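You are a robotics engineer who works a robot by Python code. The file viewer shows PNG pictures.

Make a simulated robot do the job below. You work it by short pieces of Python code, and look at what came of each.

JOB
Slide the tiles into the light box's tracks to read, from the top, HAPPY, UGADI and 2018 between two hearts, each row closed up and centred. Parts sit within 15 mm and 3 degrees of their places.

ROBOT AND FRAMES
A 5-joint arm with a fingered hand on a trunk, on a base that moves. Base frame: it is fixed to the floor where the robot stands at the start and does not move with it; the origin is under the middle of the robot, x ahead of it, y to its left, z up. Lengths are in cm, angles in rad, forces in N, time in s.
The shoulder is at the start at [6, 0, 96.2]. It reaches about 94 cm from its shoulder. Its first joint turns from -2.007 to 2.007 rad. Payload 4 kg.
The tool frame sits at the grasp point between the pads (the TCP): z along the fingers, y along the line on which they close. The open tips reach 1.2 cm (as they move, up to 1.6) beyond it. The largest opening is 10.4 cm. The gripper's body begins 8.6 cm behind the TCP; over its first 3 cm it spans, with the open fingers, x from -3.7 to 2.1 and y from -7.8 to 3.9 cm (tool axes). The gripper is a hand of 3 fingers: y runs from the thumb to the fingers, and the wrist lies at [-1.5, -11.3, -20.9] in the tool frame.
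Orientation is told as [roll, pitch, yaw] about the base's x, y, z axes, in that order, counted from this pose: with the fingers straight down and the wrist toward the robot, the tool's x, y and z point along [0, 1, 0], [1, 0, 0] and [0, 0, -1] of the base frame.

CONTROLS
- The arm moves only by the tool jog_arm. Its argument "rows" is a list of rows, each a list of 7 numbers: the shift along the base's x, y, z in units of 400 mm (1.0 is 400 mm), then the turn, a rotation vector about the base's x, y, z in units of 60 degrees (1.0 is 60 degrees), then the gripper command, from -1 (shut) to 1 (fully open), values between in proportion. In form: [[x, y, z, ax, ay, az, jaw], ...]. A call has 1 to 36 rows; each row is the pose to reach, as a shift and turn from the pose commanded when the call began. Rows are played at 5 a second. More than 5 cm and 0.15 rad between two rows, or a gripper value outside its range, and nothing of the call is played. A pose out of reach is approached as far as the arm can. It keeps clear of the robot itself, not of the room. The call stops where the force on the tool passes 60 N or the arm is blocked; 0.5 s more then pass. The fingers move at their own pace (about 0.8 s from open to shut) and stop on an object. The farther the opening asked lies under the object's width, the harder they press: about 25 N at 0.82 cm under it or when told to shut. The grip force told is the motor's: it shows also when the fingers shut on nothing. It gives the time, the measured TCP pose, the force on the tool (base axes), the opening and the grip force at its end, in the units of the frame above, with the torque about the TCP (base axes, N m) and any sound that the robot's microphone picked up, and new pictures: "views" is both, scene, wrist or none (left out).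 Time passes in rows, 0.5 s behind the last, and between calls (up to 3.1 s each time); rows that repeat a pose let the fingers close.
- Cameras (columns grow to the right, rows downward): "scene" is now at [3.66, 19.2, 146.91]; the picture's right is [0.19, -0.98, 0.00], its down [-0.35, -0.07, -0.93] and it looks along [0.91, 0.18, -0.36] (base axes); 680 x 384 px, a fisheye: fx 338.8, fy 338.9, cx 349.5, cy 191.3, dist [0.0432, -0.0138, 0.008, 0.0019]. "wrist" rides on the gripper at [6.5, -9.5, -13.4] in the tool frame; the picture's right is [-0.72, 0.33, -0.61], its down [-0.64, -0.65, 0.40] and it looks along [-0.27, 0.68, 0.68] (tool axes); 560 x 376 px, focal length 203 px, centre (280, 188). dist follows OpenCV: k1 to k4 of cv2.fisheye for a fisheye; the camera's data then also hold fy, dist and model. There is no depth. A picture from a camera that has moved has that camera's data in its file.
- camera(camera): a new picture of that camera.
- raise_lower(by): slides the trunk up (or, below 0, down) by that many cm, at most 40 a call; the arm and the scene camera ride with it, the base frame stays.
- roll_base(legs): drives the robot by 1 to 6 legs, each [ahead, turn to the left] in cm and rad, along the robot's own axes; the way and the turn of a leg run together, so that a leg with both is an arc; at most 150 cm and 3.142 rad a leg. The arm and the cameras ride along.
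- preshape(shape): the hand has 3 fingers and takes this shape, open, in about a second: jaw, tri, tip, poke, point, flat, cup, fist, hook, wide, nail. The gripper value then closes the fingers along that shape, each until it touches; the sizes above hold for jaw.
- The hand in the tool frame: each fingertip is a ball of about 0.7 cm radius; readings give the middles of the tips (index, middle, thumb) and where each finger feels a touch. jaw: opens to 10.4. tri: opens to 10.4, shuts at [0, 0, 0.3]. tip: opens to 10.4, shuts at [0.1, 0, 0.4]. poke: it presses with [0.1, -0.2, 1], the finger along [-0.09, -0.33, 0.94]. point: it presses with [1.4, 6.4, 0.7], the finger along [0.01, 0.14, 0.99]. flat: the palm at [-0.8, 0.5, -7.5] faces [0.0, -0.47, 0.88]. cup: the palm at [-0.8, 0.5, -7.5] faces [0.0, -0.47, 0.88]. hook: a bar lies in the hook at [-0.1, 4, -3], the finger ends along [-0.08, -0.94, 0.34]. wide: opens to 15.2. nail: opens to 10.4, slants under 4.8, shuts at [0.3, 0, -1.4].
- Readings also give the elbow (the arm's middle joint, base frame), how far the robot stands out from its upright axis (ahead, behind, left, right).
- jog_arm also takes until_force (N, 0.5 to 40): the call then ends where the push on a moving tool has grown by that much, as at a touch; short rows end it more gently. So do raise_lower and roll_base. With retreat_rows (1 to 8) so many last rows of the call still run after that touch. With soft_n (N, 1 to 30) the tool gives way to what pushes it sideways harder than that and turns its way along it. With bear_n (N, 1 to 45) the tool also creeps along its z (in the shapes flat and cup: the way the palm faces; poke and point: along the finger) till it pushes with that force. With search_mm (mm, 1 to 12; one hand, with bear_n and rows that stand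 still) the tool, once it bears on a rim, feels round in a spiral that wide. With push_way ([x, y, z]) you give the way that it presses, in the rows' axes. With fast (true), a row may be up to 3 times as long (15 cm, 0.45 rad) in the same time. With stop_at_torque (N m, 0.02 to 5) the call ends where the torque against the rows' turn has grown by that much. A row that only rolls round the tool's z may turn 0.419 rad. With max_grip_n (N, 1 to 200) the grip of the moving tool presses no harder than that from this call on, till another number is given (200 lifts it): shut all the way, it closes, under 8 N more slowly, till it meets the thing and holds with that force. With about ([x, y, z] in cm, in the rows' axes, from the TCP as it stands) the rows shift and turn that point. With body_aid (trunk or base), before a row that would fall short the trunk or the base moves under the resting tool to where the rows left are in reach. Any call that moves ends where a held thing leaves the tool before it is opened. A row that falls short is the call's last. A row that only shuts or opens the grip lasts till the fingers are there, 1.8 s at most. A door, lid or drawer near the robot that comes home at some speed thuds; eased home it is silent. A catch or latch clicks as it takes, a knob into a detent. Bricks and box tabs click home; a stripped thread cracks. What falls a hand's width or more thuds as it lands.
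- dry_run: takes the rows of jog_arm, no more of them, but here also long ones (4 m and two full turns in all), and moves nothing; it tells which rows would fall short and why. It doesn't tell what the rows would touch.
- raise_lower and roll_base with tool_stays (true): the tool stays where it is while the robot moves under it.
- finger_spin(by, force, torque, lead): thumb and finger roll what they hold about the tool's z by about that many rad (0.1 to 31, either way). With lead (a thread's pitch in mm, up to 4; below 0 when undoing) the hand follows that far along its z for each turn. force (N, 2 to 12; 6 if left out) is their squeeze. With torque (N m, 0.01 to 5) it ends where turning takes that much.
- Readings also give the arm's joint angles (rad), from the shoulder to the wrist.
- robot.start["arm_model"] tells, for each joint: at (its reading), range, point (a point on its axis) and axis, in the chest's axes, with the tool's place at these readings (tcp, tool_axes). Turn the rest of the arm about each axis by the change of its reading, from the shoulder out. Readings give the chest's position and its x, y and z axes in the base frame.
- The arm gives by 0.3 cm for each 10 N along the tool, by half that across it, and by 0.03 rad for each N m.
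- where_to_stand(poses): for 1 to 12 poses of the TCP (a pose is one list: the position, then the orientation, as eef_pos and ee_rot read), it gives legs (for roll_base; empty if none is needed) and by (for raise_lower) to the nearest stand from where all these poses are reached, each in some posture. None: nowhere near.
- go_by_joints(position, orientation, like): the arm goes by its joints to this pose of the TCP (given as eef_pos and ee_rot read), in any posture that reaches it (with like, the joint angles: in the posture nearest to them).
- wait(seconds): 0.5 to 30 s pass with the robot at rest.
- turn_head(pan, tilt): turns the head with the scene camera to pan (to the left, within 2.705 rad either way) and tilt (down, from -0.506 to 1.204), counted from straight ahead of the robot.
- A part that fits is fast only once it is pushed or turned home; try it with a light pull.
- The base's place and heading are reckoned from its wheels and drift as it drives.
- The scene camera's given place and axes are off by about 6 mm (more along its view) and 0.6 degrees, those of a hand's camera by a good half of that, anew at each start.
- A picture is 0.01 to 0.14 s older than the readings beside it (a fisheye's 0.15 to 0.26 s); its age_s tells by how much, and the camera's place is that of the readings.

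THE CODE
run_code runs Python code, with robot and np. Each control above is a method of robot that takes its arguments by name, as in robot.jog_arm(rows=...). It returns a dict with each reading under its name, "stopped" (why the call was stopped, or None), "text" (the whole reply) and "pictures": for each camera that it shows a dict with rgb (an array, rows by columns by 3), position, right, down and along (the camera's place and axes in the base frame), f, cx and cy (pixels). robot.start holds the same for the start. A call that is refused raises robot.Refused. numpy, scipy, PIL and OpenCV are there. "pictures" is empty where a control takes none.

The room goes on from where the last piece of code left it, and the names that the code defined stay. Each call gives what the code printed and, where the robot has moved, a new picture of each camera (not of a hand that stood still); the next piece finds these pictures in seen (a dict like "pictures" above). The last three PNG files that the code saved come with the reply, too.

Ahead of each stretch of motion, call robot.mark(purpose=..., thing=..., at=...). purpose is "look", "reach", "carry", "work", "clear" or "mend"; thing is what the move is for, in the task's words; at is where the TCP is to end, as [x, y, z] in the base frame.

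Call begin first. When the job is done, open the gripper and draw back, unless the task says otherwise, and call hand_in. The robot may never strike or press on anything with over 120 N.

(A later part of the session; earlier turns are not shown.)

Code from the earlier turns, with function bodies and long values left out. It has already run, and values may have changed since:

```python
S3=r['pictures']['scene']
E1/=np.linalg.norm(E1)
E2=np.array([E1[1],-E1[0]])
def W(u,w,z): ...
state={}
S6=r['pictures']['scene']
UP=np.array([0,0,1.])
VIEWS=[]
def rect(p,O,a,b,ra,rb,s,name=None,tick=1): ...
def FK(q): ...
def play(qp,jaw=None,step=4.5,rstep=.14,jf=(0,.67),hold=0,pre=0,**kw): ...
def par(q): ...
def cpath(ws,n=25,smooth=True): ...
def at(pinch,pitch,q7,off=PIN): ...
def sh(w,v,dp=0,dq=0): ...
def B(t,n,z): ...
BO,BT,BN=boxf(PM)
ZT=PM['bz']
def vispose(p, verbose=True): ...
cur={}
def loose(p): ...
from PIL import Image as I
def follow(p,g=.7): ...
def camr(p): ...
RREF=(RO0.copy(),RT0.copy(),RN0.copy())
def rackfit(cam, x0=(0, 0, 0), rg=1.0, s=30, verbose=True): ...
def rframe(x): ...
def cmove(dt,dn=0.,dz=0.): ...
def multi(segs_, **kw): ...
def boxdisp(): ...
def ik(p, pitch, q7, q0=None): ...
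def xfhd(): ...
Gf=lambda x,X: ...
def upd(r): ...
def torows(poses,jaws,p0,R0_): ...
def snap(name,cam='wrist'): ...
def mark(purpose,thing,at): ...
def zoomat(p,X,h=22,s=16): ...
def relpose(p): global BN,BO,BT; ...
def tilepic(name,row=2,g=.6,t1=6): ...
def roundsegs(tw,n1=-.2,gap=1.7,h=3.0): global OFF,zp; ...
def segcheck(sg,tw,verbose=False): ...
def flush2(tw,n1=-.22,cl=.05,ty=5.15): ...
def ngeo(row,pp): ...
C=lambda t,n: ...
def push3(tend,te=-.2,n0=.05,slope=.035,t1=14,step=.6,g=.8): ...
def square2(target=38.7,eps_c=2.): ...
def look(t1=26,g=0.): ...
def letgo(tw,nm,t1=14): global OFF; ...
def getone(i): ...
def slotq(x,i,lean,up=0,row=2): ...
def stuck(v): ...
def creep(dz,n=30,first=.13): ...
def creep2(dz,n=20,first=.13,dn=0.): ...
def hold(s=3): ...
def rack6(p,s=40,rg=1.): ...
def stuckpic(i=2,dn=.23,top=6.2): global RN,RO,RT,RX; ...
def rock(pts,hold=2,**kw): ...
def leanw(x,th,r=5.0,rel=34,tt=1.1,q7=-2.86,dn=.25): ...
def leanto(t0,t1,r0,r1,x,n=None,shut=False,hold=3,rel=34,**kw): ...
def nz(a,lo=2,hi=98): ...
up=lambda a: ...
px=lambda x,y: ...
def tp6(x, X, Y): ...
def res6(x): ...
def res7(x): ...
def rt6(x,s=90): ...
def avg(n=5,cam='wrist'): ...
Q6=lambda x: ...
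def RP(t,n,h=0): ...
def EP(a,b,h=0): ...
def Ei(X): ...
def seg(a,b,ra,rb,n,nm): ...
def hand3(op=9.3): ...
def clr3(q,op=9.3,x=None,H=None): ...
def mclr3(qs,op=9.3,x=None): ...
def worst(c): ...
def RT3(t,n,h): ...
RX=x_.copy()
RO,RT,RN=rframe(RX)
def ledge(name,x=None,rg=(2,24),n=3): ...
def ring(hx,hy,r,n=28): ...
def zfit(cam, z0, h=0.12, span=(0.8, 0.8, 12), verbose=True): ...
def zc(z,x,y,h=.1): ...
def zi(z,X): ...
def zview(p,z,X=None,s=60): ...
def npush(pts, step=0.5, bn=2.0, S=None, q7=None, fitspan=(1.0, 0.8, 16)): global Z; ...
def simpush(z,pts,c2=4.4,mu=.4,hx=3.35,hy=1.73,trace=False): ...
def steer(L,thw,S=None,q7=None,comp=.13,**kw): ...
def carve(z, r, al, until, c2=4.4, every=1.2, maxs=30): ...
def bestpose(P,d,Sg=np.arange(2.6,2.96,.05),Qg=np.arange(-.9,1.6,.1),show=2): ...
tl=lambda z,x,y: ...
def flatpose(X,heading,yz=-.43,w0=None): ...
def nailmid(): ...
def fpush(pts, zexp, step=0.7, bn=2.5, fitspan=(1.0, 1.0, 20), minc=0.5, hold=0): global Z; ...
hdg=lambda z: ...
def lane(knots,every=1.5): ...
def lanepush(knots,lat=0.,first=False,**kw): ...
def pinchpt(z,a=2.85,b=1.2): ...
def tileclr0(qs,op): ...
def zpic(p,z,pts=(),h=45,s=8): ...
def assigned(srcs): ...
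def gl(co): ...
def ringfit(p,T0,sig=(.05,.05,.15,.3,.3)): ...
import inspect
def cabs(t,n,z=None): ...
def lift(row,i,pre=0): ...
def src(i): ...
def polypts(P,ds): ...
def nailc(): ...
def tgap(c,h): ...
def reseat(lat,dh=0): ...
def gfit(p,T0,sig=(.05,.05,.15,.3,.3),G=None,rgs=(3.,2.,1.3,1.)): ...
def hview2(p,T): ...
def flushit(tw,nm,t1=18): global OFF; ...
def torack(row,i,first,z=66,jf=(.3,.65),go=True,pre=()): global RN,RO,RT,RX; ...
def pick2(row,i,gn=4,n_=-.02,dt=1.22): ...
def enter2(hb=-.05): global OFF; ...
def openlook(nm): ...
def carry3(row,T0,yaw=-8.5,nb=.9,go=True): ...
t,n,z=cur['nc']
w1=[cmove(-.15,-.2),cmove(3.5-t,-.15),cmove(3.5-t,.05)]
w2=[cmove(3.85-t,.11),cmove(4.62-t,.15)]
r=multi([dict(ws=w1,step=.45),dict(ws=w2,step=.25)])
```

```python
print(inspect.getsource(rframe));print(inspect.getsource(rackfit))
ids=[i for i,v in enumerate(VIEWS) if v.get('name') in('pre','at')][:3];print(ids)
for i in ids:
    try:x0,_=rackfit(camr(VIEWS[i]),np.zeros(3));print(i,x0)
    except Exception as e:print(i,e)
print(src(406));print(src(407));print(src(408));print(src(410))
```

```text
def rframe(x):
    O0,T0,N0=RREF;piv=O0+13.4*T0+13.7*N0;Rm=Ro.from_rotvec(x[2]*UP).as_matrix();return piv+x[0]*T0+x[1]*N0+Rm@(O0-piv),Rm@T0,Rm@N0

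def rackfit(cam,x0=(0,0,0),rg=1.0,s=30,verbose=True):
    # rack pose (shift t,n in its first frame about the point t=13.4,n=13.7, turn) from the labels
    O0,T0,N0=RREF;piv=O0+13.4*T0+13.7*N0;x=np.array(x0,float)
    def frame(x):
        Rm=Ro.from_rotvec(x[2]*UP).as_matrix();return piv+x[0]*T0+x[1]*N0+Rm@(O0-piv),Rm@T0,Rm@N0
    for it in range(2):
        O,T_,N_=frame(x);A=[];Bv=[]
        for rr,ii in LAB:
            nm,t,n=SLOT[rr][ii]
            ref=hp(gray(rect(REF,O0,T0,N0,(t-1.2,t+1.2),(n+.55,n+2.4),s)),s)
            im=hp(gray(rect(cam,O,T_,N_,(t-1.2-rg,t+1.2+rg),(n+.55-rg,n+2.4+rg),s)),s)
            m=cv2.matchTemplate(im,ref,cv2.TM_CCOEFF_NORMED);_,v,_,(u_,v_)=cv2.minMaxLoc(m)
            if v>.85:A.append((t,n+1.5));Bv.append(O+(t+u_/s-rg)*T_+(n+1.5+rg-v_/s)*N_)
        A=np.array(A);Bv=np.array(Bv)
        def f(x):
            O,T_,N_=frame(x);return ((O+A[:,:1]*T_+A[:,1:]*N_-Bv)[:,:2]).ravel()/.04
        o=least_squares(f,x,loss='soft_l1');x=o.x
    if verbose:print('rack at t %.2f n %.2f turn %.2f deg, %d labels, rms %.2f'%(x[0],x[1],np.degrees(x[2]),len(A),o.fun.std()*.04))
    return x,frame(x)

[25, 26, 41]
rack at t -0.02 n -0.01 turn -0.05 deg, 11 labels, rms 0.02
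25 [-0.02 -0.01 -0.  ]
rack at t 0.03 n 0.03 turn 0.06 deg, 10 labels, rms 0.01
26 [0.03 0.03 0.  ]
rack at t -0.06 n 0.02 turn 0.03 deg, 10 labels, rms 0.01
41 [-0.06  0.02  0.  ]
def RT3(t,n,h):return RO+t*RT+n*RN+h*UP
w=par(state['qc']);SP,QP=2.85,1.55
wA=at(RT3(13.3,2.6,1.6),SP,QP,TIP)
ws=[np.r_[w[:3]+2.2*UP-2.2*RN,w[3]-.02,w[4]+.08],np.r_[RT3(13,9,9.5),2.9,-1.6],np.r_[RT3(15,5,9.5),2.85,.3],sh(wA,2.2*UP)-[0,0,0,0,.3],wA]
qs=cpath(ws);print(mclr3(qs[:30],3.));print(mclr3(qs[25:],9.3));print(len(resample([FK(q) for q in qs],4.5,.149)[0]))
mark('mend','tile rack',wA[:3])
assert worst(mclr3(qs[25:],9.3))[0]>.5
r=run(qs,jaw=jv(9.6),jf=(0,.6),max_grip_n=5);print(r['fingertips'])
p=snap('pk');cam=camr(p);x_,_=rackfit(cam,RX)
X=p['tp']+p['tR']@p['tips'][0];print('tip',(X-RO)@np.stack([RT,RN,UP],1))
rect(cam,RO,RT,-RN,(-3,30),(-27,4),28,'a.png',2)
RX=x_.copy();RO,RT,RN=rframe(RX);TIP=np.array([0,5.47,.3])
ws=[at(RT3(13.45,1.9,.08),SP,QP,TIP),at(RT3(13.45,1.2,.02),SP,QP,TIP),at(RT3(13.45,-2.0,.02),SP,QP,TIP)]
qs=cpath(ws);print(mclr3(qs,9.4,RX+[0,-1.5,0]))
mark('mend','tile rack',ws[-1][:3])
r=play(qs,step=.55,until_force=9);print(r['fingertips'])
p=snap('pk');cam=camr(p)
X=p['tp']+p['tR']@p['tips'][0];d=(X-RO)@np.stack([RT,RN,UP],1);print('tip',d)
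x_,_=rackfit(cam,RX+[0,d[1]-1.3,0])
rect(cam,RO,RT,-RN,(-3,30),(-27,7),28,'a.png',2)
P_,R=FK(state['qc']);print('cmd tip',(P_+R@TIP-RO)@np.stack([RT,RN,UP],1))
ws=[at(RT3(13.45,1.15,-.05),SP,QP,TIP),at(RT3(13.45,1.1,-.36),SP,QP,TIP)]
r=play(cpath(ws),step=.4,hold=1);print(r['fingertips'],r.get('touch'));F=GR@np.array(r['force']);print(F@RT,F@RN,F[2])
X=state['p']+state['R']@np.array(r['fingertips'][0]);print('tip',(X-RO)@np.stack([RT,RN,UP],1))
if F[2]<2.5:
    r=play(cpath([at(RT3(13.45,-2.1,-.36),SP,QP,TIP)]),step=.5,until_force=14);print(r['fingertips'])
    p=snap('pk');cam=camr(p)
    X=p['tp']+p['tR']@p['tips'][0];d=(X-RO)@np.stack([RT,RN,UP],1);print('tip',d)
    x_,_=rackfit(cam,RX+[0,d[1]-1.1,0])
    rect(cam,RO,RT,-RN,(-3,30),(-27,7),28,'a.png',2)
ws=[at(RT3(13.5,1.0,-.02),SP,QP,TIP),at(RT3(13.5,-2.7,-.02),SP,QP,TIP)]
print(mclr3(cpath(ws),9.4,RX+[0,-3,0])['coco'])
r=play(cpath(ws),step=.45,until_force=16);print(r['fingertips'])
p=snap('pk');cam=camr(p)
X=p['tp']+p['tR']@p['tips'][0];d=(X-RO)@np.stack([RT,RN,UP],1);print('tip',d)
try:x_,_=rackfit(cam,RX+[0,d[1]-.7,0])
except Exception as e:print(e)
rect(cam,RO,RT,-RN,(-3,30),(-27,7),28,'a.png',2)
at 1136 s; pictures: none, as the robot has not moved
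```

```python
O0,T0_,N0_=RREF;TP=np.array([0.1,0,.35]);o=[]
X=RT3(17.5,-1.2,-1.3)
for S_ in np.arange(2.3,3.1,.1):
    for q7 in np.arange(-2.9,2.91,.4):
        w=at(X,S_,q7,TP);q,e=ik(w[:3],*w[3:])
        if e>.05:continue
        R=FK(q)[1];c_=clr3(q,.3)
        oth=min((v[0],k,v[1]) for k,v in c_.items() if k not in('rack','table'))
        nm,C,r_=hand3(.3);Y=(FK(q)[0]+C@R.T-RO)@np.stack([RT,RN,UP],1);dd=np.linalg.norm(np.maximum(np.abs(Y-[13.4,9.93,-1.4])-[13.4,9.93,1.4],0),axis=1)-r_
        k=np.argsort(dd)[:3]
        if oth[0]>1.5 and c_['table'][0]>.4:o.append((R[:,2]@RN,'%.1f %.1f el %.2f'%(S_,q7,q[2]),(RN@R).round(2),oth,c_['table'],[(nm[j],round(dd[j],1)) for j in k]))
for v in sorted(o,key=lambda v:-v[0])[:30]:print(*v[1:])
```

```text
2.9 -1.3 el 1.96 [-0.97  0.05  0.24] (2.0, 'coco', 't3') (0.7, 'i1') [('m1', np.float64(-0.5)), ('m2', np.float64(-0.5)), ('m2', np.float64(0.2))]
3.0 -1.3 el 1.87 [-0.99  0.    0.16] (2.6, 'coco', 't3') (0.7, 'i1') [('m1', np.float64(-0.6)), ('m2', np.float64(-0.6)), ('m2', np.float64(-0.0))]
3.1 -1.3 el 1.78 [-0.99 -0.05  0.09] (3.3, 'coco', 't3') (0.7, 'i1') [('m1', np.float64(-0.7)), ('m2', np.float64(-0.7)), ('m2', np.float64(-0.3))]
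2.9 -0.9 el 1.92 [-0.92  0.38 -0.01] (2.2, 'coco', 't3') (0.9, 'i1') [('i3', np.float64(-0.9)), ('i2', np.float64(-0.9)), ('m1', np.float64(-0.6))]
3.0 -0.9 el 1.83 [-0.94  0.34 -0.09] (2.8, 'coco', 't2') (0.8, 'i1') [('m1', np.float64(-1.0)), ('m2', np.float64(-1.0)), ('i3', np.float64(-0.9))]
2.8 -0.5 el 1.99 [-0.7   0.71 -0.13] (1.7, 'coco', 't2') (1.1, 't1') [('i2', np.float64(-0.9)), ('i2', np.float64(-0.8)), ('i1', np.float64(-0.8))]
3.1 -0.9 el 1.73 [-0.94  0.28 -0.16] (3.3, 'coco', 't2') (0.7, 'i1') [('m1', np.float64(-1.0)), ('m2', np.float64(-1.0)), ('i3', np.float64(-1.0))]
2.9 -0.5 el 1.90 [-0.71  0.67 -0.22] (2.2, 'coco', 't2') (1.0, 'i1') [('i3', np.float64(-1.0)), ('i2', np.float64(-1.0)), ('i2', np.float64(-0.9))]
2.8 0.7 el 2.07 [ 0.42  0.87 -0.25] (1.8, 'coco', 't2') (1.0, 't1') [('i2', np.float64(-0.9)), ('i2', np.float64(-0.8)), ('i1', np.float64(-0.8))]
2.8 -0.1 el 2.00 [-0.36  0.89 -0.27] (1.7, 'coco', 't2') (1.0, 't1') [('i2', np.float64(-0.8)), ('i1', np.float64(-0.8)), ('i2', np.float64(-0.8))]
3.0 -0.5 el 1.81 [-0.72  0.63 -0.3 ] (2.8, 'coco', 't2') (0.8, 'i1') [('i3', np.float64(-1.0)), ('i2', np.float64(-1.0)), ('i2', np.float64(-0.9))]
2.8 0.3 el 2.03 [ 0.04  0.95 -0.31] (1.7, 'coco', 't2') (1.0, 't1') [('i2', np.float64(-0.8)), ('i1', np.float64(-0.8)), ('i2', np.float64(-0.8))]
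2.9 0.7 el 1.99 [ 0.44  0.83 -0.33] (2.4, 'coco', 't2') (1.0, 'i1') [('i3', np.float64(-1.0)), ('i2', np.float64(-1.0)), ('m1', np.float64(-0.9))]
3.1 1.1 el 1.87 [ 0.77  0.53 -0.35] (1.6, 'coco', 'body') (0.7, 'i1') [('m1', np.float64(-1.0)), ('m2', np.float64(-1.0)), ('i3', np.float64(-1.0))]
2.9 -0.1 el 1.91 [-0.36  0.86 -0.36] (2.2, 'coco', 't2') (1.0, 'i1') [('i3', np.float64(-0.9)), ('i2', np.float64(-0.9)), ('i2', np.float64(-0.9))]
3.1 -0.5 el 1.71 [-0.72  0.58 -0.38] (3.3, 'coco', 't2') (0.7, 'i1') [('m1', np.float64(-1.0)), ('m2', np.float64(-1.0)), ('i3', np.float64(-1.0))]
2.9 0.3 el 1.94 [ 0.05  0.92 -0.4 ] (2.3, 'coco', 't2') (1.0, 'i1') [('i3', np.float64(-1.0)), ('i2', np.float64(-1.0)), ('i2', np.float64(-0.9))]
3.0 0.7 el 1.90 [ 0.45  0.79 -0.42] (2.9, 'coco', 't2') (0.8, 'i1') [('m1', np.float64(-1.0)), ('m2', np.float64(-1.0)), ('i3', np.float64(-1.0))]
3.0 -0.1 el 1.82 [-0.36  0.82 -0.45] (2.8, 'coco', 't2') (0.9, 'i1') [('i3', np.float64(-1.0)), ('i2', np.float64(-1.0)), ('i2', np.float64(-0.9))]
3.0 0.3 el 1.85 [ 0.05  0.87 -0.49] (2.9, 'coco', 't2') (0.9, 'i1') [('m1', np.float64(-1.0)), ('m2', np.float64(-1.0)), ('i3', np.float64(-1.0))]
3.1 0.7 el 1.81 [ 0.46  0.73 -0.5 ] (3.5, 'coco', 't2') (0.7, 'i1') [('m1', np.float64(-1.0)), ('m2', np.float64(-1.0)), ('i3', np.float64(-1.0))]
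3.1 -0.1 el 1.72 [-0.36  0.77 -0.53] (3.4, 'coco', 't2') (0.7, 'i1') [('m1', np.float64(-1.0)), ('m2', np.float64(-1.0)), ('i3', np.float64(-1.0))]
3.1 0.3 el 1.75 [ 0.06  0.82 -0.57] (3.4, 'coco', 't2') (0.7, 'i1') [('m1', np.float64(-1.0)), ('m2', np.float64(-1.0)), ('i3', np.float64(-1.0))]
at 1136 s; pictures: none, as the robot has not moved
```

```python
def rackd(q,op,x=None):
    O,T_,N_=rframe(RX if x is None else x);nm,C,r_=hand3(op);Y=(FK(q)[0]+C@FK(q)[1].T-O)@np.stack([T_,N_,UP],1);dd=np.linalg.norm(np.maximum(np.abs(Y-[13.4,9.93,-1.4])-[13.4,9.93,1.4],0),axis=1)-r_
    return [(nm[j],float(round(dd[j],1))) for j in np.argsort(dd)[:4]]
for TPt,Ss,qs_ in ((np.array([0,-5.8,.3]),(1.9,2.,2.1,2.2),(.2,.5,.8)),(np.array([0,5.8,.3]),(3.2,3.3,3.4),(-2.9,-2.6))):
    for S_ in Ss:
        for q7 in qs_:
            w=at(RT3(17.5,-1.3,-1.3),S_,q7,TPt);q,e=ik(w[:3],*w[3:]);R=FK(q)[1];c_=clr3(q,10.2)
            print(S_,q7,'%.2f'%e,q.round(2),(RN@R).round(2),R[2].round(2),min((v[0],k,v[1]) for k,v in c_.items() if k not in('rack','table')),c_['table'],rackd(q,10.2))
```

```text
1.9 0.2 0.01 [ 0.12  0.82  2.32 -1.25  0.2 ] [-0.16  0.84  0.52] [ 0.19  0.55 -0.82] (0.3, 'coco', 'body') (0.7, 't1') [('t1', 0.5), ('t1', 0.9), ('t2', 1.4), ('t1', 1.4)]
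1.9 0.5 0.01 [ 0.17  0.86  2.32 -1.28  0.5 ] [-0.01  0.85  0.52] [ 0.45  0.47 -0.76] (-1.0, 'coco', 'body') (0.7, 't1') [('t1', 0.5), ('t1', 0.9), ('t2', 1.4), ('t1', 1.4)]
1.9 0.8 0.01 [ 0.2   0.92  2.32 -1.34  0.8 ] [0.12 0.83 0.55] [ 0.68  0.33 -0.65] (-1.9, 'coco', 't3') (0.7, 't1') [('t1', 0.5), ('t1', 1.0), ('t2', 1.4), ('t1', 1.4)]
2.0 0.2 0.01 [ 0.12  0.77  2.3  -1.08  0.2 ] [-0.15  0.89  0.44] [ 0.18  0.46 -0.87] (0.9, 'coco', 'body') (0.7, 't1') [('t1', 0.5), ('t1', 0.9), ('t2', 1.3), ('t1', 1.3)]
2.0 0.5 0.01 [ 0.17  0.81  2.31 -1.12  0.5 ] [0.03 0.9  0.44] [ 0.44  0.39 -0.81] (-0.4, 'coco', 'body') (0.7, 't1') [('t1', 0.5), ('t1', 0.9), ('t2', 1.3), ('t1', 1.3)]
2.0 0.8 0.01 [ 0.2   0.86  2.31 -1.18  0.8 ] [0.19 0.86 0.48] [ 0.65  0.26 -0.71] (-1.5, 'coco', 't3') (0.7, 't1') [('t1', 0.5), ('t1', 0.9), ('tip', 0.9), ('t1', 1.3)]
2.1 0.2 0.01 [ 0.12  0.74  2.27 -0.91  0.2 ] [-0.13  0.93  0.35] [ 0.17  0.37 -0.91] (1.5, 'coco', 'body') (0.7, 't1') [('t1', 0.5), ('t1', 0.8), ('t2', 1.1), ('t1', 1.1)]
2.1 0.5 0.01 [ 0.17  0.77  2.28 -0.95  0.5 ] [0.07 0.93 0.36] [ 0.41  0.3  -0.86] (0.2, 'coco', 'body') (0.7, 't1') [('t1', 0.5), ('t1', 0.8), ('t2', 1.1), ('t1', 1.1)]
2.1 0.8 0.01 [ 0.2   0.82  2.3  -1.01  0.8 ] [0.25 0.88 0.41] [ 0.62  0.18 -0.77] (-1.0, 'coco', 't3') (0.7, 't1') [('tip', -0.0), ('t1', 0.5), ('i1', 0.8), ('t1', 0.8)]
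2.2 0.2 0.01 [ 0.12  0.71  2.22 -0.74  0.2 ] [-0.11  0.96  0.26] [ 0.16  0.28 -0.95] (2.0, 'coco', 'body') (0.7, 't1') [('t1', 0.5), ('t1', 0.7), ('t2', 1.0), ('t1', 1.0)]
2.2 0.5 0.01 [ 0.17  0.74  2.24 -0.78  0.5 ] [0.11 0.95 0.28] [ 0.39  0.21 -0.9 ] (0.7, 'coco', 'body') (0.7, 't1') [('tip', 0.4), ('t1', 0.5), ('t1', 0.7), ('t1', 1.0)]
2.2 0.8 0.01 [ 0.2   0.78  2.27 -0.84  0.8 ] [0.31 0.89 0.33] [ 0.58  0.1  -0.81] (-0.6, 'coco', 't3') (0.7, 't1') [('tip', -0.7), ('i1', -0.1), ('m1', 0.5), ('m2', 0.5)]
3.2 -2.9 0.01 [ 0.03  0.72  1.73  0.75 -2.9 ] [ 0.08 -0.83  0.55] [ 0.01 -0.56 -0.83] (2.4, 'coco', 'i3') (1.5, 'i1') [('tip', 0.5), ('i1', 1.1), ('i1', 1.6), ('i2', 1.6)]
3.2 -2.6 0.01 [ 0.04  0.73  1.72  0.75 -2.6 ] [-0.22 -0.81  0.54] [ 0.03 -0.56 -0.83] (2.1, 'coco', 'i3') (1.5, 'i1') [('tip', 0.5), ('i1', 1.1), ('i1', 1.7), ('i2', 1.7)]
3.3 -2.9 0.01 [ 0.03  0.79  1.62  0.9  -2.9 ] [ 0.09 -0.88  0.47] [ 0.04 -0.47 -0.88] (2.8, 'coco', 'i2') (1.6, 'i1') [('tip', 0.5), ('i1', 1.0), ('i1', 1.5), ('i2', 1.5)]
3.3 -2.6 0.01 [ 0.04  0.79  1.6   0.9  -2.6 ] [-0.22 -0.86  0.46] [ 0.08 -0.49 -0.87] (2.6, 'coco', 'i2') (1.6, 'i1') [('tip', 0.6), ('i1', 1.1), ('i1', 1.5), ('i2', 1.5)]
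3.4 -2.9 0.01 [ 0.03  0.86  1.49  1.05 -2.9 ] [ 0.09 -0.92  0.39] [ 0.06 -0.38 -0.92] (3.2, 'coco', 'i2') (1.6, 'i1') [('tip', 0.6), ('i1', 0.9), ('i1', 1.3), ('i2', 1.3)]
3.4 -2.6 0.01 [ 0.04  0.87  1.48  1.05 -2.6 ] [-0.21 -0.9   0.38] [ 0.13 -0.41 -0.9 ] (3.0, 'coco', 'i2') (1.6, 'i1') [('tip', 0.6), ('i1', 1.0), ('i1', 1.4), ('i2', 1.4)]
at 1136 s; pictures: none, as the robot has not moved
```

```python
first=[cmove(-.25,-.6,.05),cmove(-2.5,-1.5,.6),np.r_[B(-8,-4.,60.5),2.45,-.95]]
qp=cpath(first);print(mclr3(qp[12:],9.6))
mark('clear','draw back from the light box',first[-1])
r=play(qp,step=2.);print(r.get('touch'))
p=avg(6);follow(p,.8);vispose(p);loose(p);cur['fin']=p;p['lcam']['rgb']=p['rgb'];boxdisp()
rect(p['lcam'],B(0,-.08,0),-BT,UP,(-31,1.5),(50,74),40,'a.png',1)
```

```text
{'wall': (11.8, 'tip'), 'garl': (8.6, 'm1'), 'rack': (11.5, 't1'), 'tiles': (94.0, 'fore'), 'table': (3.8, 'i1'), 'box': (-0.1, 'tip'), 'plate': (4.7, 't1'), 'idol': (1.9, 'cam'), 'coco': (20.2, 'cam')}
7 rows t 1137.9 | err [-0.05  0.09  0.16] [-1.  8.  3.] F [0.0, 0.6, 0.4] T [0.02, -0.03, -0.02] op 9.54 grip 0.1 chest 81.38 []
None
box moved t 0.10 n 0.09 turn 0.25 deg ['rail0', 'rail1', 'rail2', 'back', 'left1', 'face2', 'left2', 'bot'] cost 9.9
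vision-cmd (t,n,z) [ 0.04 -0.12  0.08] rot [1. 7. 2.] edges 8 cost 9.9
box from start: end t 0.35 n 1.24, middle t 0.40 n 0.85, turn 1.5
at 1138 s; pictures: scene, wrist, a.png
```

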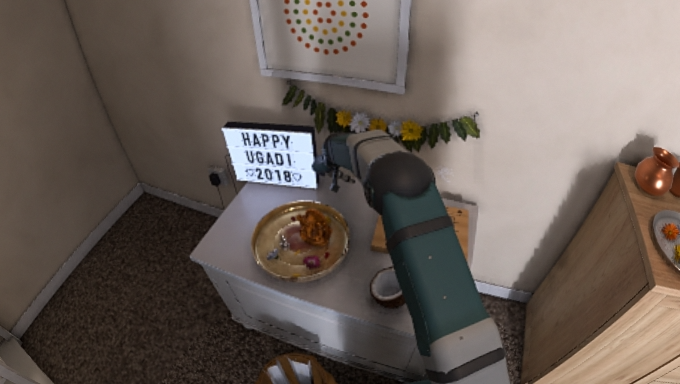

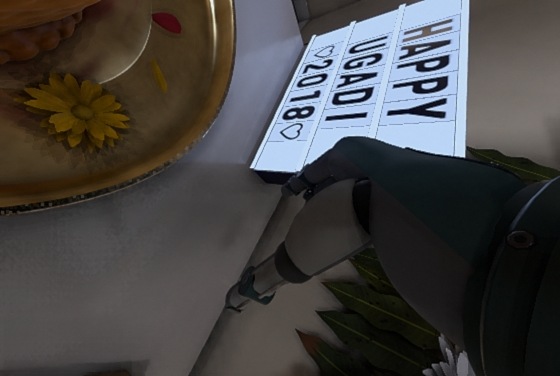

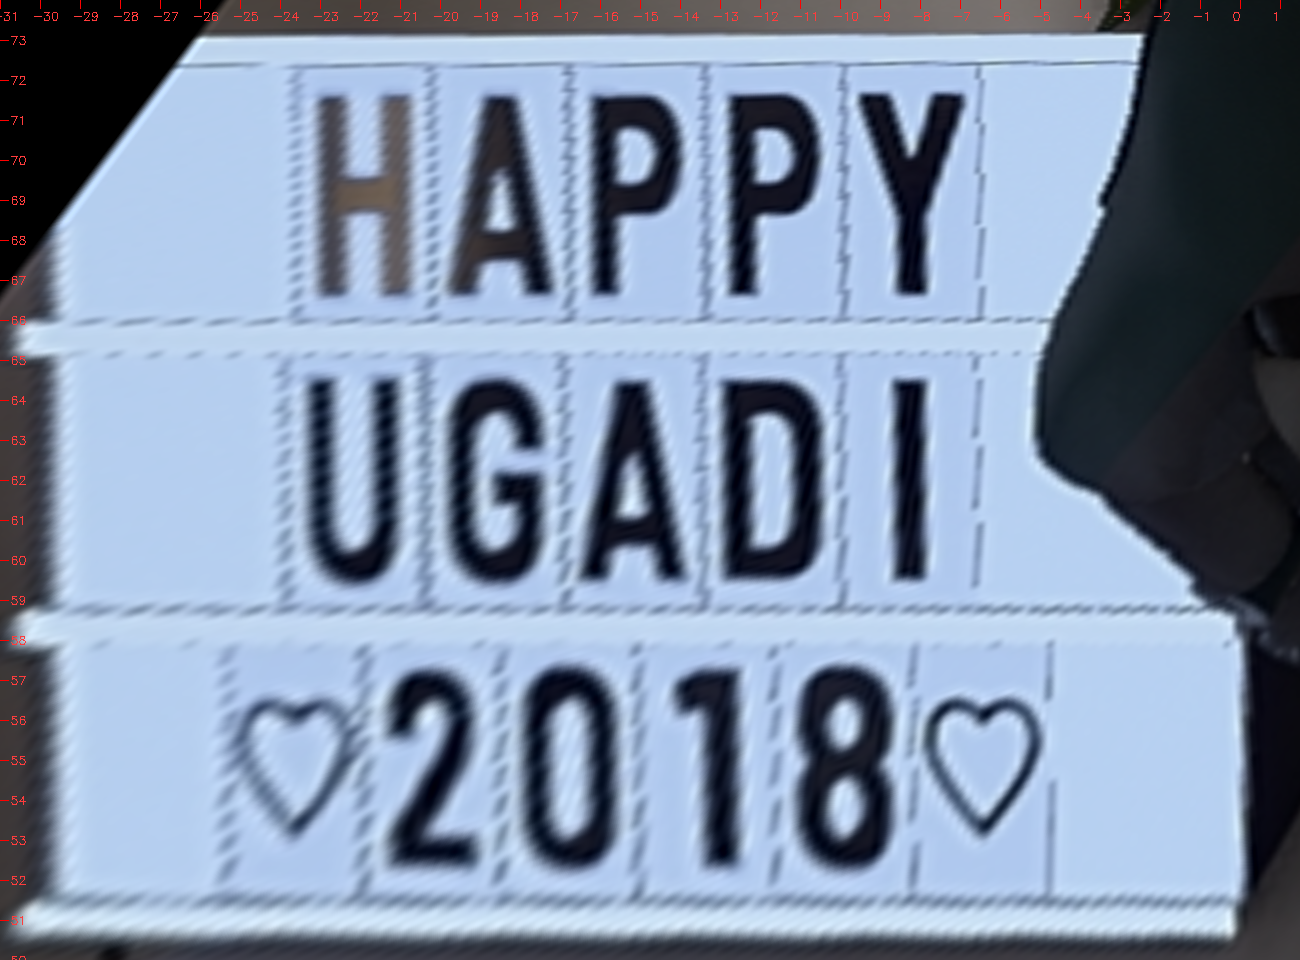

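```python
TIP2=np.array([0,5.75,.3]);SR,QR=3.35,-2.85;t0=17.5
wA=at(RT3(t0,-1.25,-1.35),SR,QR,TIP2)
ws=[np.r_[W(40,28,63.5),2.75,-1.55],np.r_[W(28,22.5,62),3.15,-2.4],sh(wA,3.2*UP-.2*RN),wA]
qs=cpath(ws);c_=mclr3(qs,10.2);print(c_,np.array(qs).min(0).round(2),np.array(qs).max(0).round(2))
assert worst({k:v for k,v in c_.items() if k!='rack'})[0]>1 and c_['rack'][0]>.3
mark('mend','tile rack: push it back to its place',wA)
r=play(qs,step=3.,jaw=1.,rstep=.145);print(r['fingertips'],r.get('touch'))
p=snap('pk');cam=camr(p);x_,_=rackfit(cam,RX)
X=p['tp']+p['tR']@p['tips'][0];print('tip',(X-RO)@np.stack([RT,RN,UP],1))
```

```text
{'wall': (11.7, 'tip'), 'garl': (8.6, 'm1'), 'rack': (0.5, 'tip'), 'tiles': (94.0, 'fore'), 'table': (1.5, 'i1'), 'box': (2.5, 'i1'), 'plate': (3.7, 'tip'), 'idol': (1.6, 'i2'), 'coco': (2.9, 'i2')} [-0.21  0.7   1.13  0.32 -2.85] [ 0.03  1.01  1.57  1.03 -0.95]
19 rows t 1142.2 | err [-0.2  -0.08 -0.09] [ 0.  1. -4.] F [0.0, -0.6, -0.5] T [0.02, -0.03, -0.02] op 9.53 grip 0.1 chest 81.38 []
[[0.03, 5.74, 0.2], [-0.81, -0.42, -4.73], [-0.01, -5.9, 0.23]] None
rack at t 0.29 n -4.42 turn 5.44 deg, 5 labels, rms 0.01
tip [17.31 -1.39 -1.34]
at 1142 s; pictures: scene, wrist
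```

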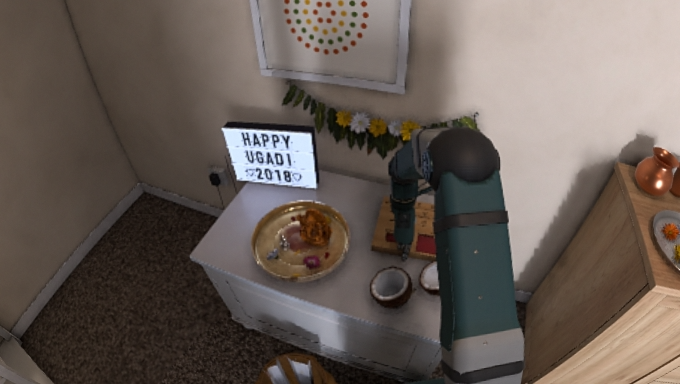

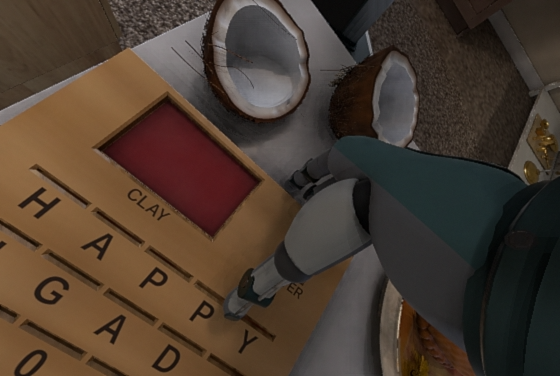

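```python
Of,Tf,Nf=rframe(np.zeros(3));Xe=Of+17.4*Tf-.6*Nf-1.35*UP;print((Xe-RO)@np.stack([RT,RN,UP],1))
wE=at(Xe,SR,QR,TIP2);qs=cpath([at(RT3(17.45,-.6,-1.35),SR,QR,TIP2),wE]);print(mclr3(qs[-1:],10.2,np.zeros(3)))
mark('mend','tile rack: push it back to its place',wE)
r=play(qs,step=.5,until_force=18);print(r['fingertips'],r.get('touch'))
p=snap('pk');cam=camr(p)
X=p['tp']+p['tR']@p['tips'][0];d=(X-RO)@np.stack([RT,RN,UP],1);print('tip',d)
best=None
for turn in(0,2,4,-2):
    try:
        x_,_=rackfit(cam,np.array([0,-.6,np.radians(turn)]))
    except Exception as e:print(turn,e)
```

```text
[18.16  4.33 -1.35]
{'wall': (13.6, 't1'), 'garl': (9.6, 'wr'), 'rack': (-0.1, 'tip'), 'tiles': (94.0, 'fore'), 'table': (1.5, 'i1'), 'box': (26.4, 'wr'), 'plate': (12.9, 'body'), 'idol': (15.1, 'body'), 'coco': (8.0, 'i2')}
15 rows t 1146.0 | err [-0.44  0.04 -0.14] [ 2.  6. -2.] F [-4.2, 3.8, -1.0] T [0.04, 0.02, -0.05] op 9.98 grip 0.0 chest 81.38 ['touch: [[0.13, 4.74, 0.37], -, -]']
[[-0.03, 5.32, 0.42], [-0.81, -0.42, -4.73], [-0.01, -5.9, 0.23]] [[0.13, 4.74, 0.37], None, None]
tip [17.96  4.4  -1.39]
rack at t -0.68 n -0.05 turn -3.61 deg, 6 labels, rms 0.02
rack at t -0.68 n -0.06 turn -3.63 deg, 6 labels, rms 0.02
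rack at t -0.68 n -0.05 turn -3.62 deg, 6 labels, rms 0.02
rack at t -0.68 n -0.05 turn -3.55 deg, 6 labels, rms 0.02
at 1146 s; pictures: scene, wrist
```

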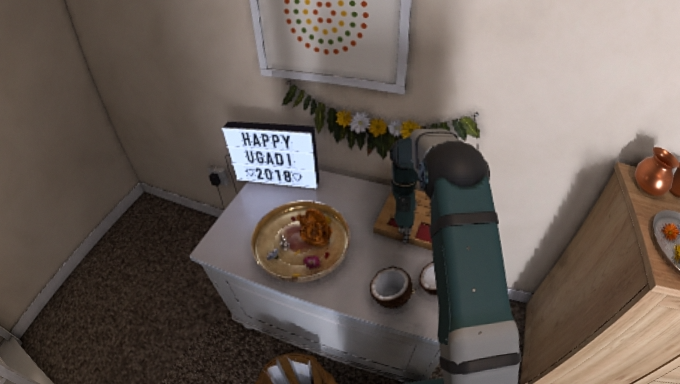

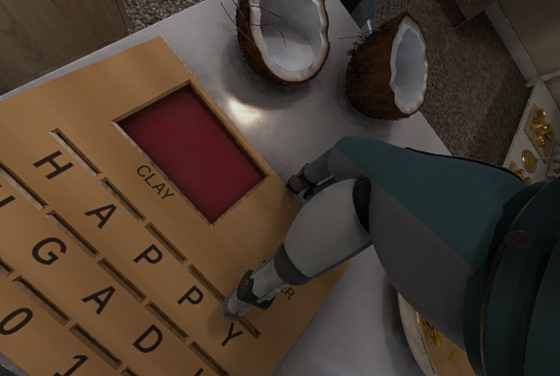

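```python
RX=x_.copy();RO,RT,RN=rframe(RX);w=par(state['qc'])
ws=[sh(w,-1.3*RN+.2*UP),sh(w,-1.9*RN+4*UP),np.r_[W(17,17,73),3.2,-2.8]]
qs=cpath(ws);c_=mclr3(qs[20:],10.2);print(c_,np.array(qs).min(0).round(2),np.array(qs).max(0).round(2))
assert worst({k:v for k,v in c_.items() if k!='rack'})[0]>1
mark('clear','draw back from the rack',ws[-1])
r=play(qs,step=2.5,jaw=1.);print(r['fingertips'],r.get('touch'))
ps=avg(6,'scene');cur['end']=ps
p0=robot.start['pictures']['scene']
I.fromarray(ps['rgb'][100:340,180:490]).resize((1240,960),I.LANCZOS).save('a.png')
x_,_=rackfit(camr(snap('pk')),RX)
```

```text
{'wall': (14.7, 't1'), 'garl': (10.8, 'wr'), 'rack': (1.3, 'tip'), 'tiles': (94.0, 'fore'), 'table': (1.6, 'i1'), 'box': (26.6, 'wr'), 'plate': (12.7, 'body'), 'idol': (15.0, 'body'), 'coco': (6.8, 'i2')} [ 0.03  0.3   1.27  1.06 -2.85] [ 0.07  0.97  1.85  1.16 -2.8 ]
12 rows t 1148.9 | err [ 0.07  0.02 -0.2 ] [-0.  3.  0.] F [-0.1, 0.3, 0.3] T [0.0, 0.01, 0.0] op 10.14 grip 0.0 chest 81.38 []
[[-0.04, 5.7, 0.24], [-0.81, -0.42, -4.73], [-0.01, -5.9, 0.23]] None
rack at t -0.61 n 0.02 turn -3.56 deg, 12 labels, rms 0.02
at 1149 s; pictures: scene, wrist, a.png
```

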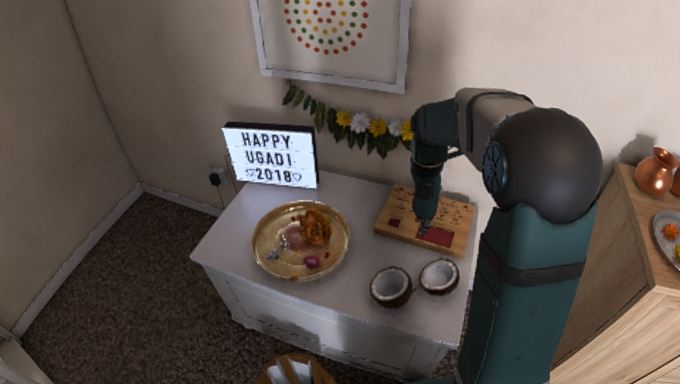

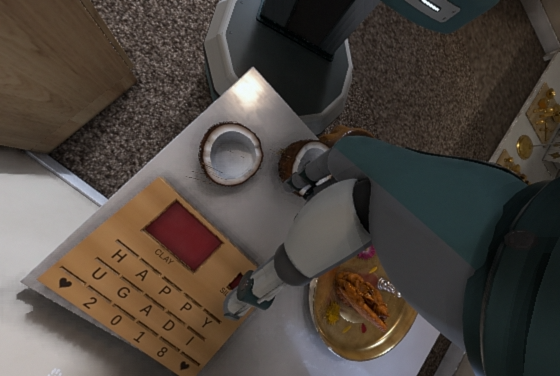

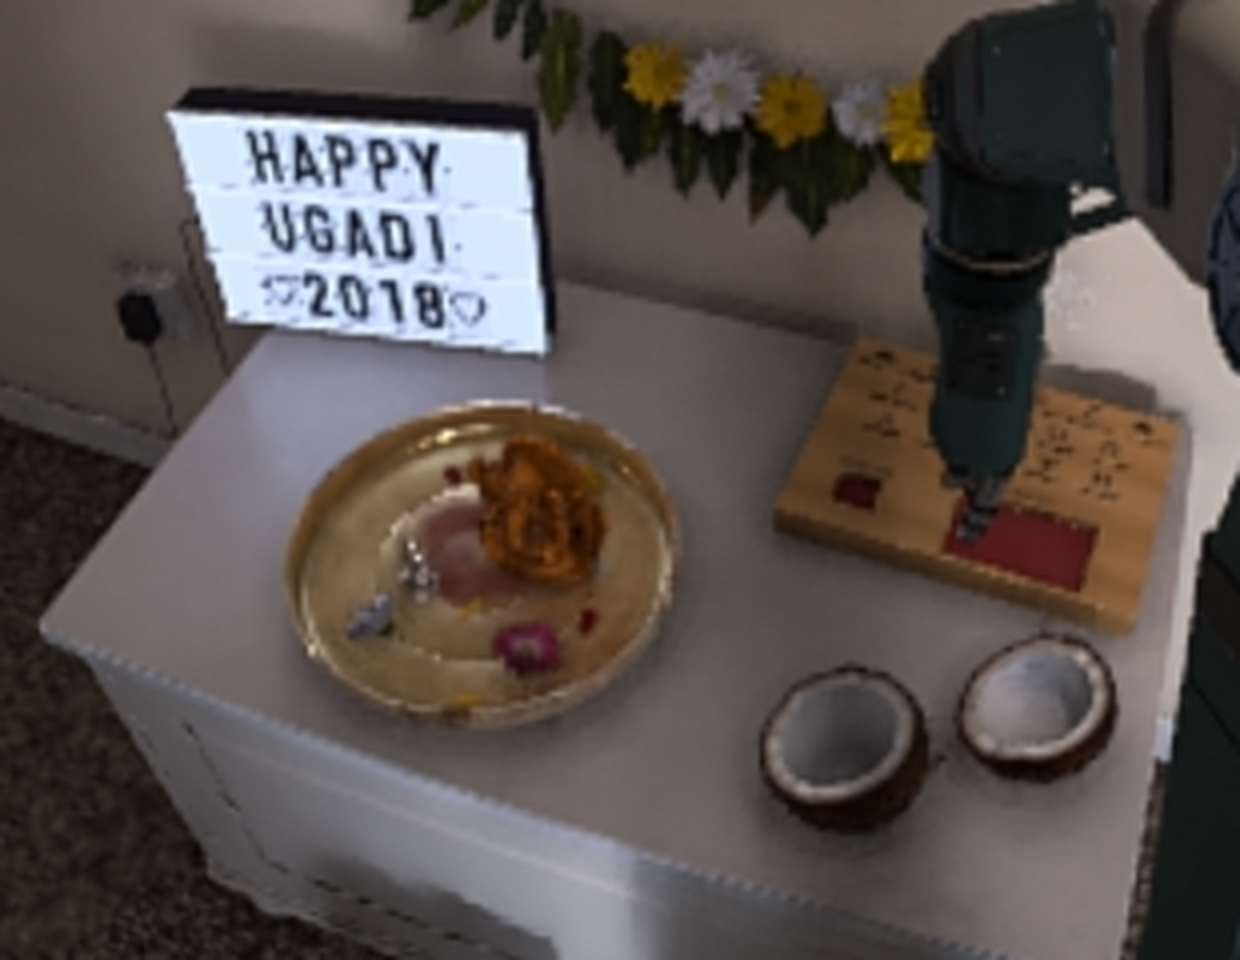

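```python
ims=[]
for c in (S3,S6,seen['scene']):
    try:
        c=dict(c)
        if c['rgb'] is seen['scene']['rgb']:c=cur['end']
        im=rect(c,W(0,0,ZT+3),-np.r_[E1,0],np.r_[E2,0],(-90,4),(-8,50),10)
        ims.append(np.asarray(im))
    except Exception as e:print(e)
I.fromarray(np.vstack(ims[-2:])).save('a.png');I.fromarray(ims[0]).save('b.png')
```

```text
at 1149 s; pictures: a.png, b.png
```

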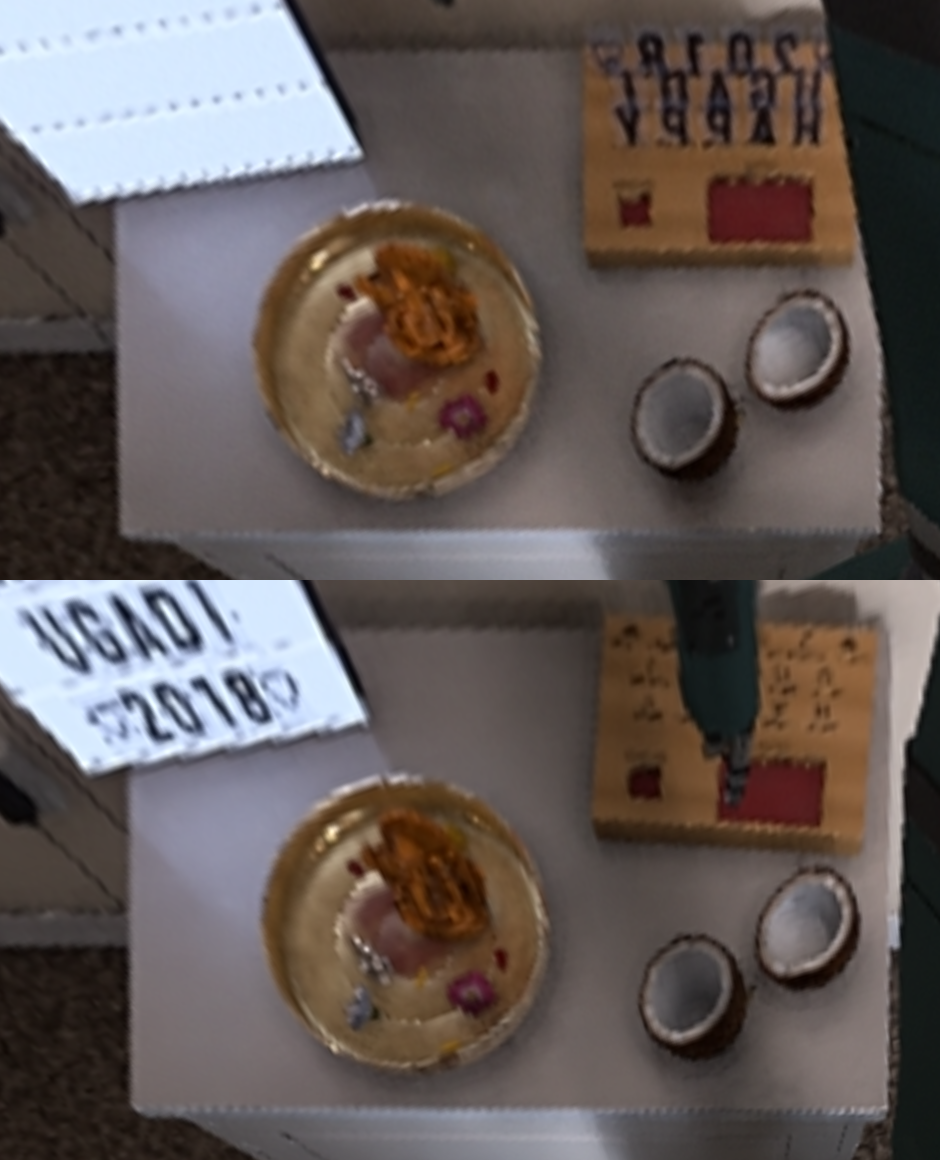

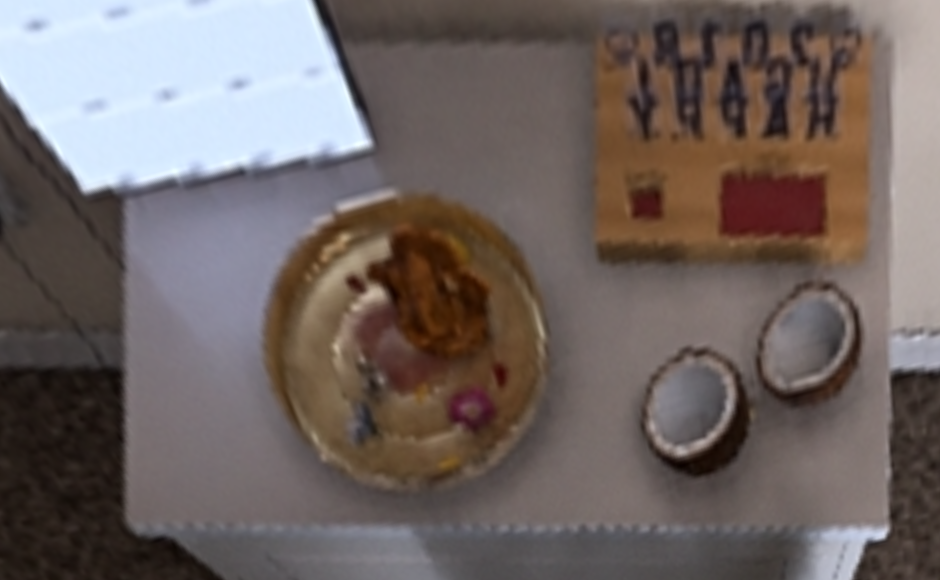

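Request:
hand_in()

```text
Handed in.
```

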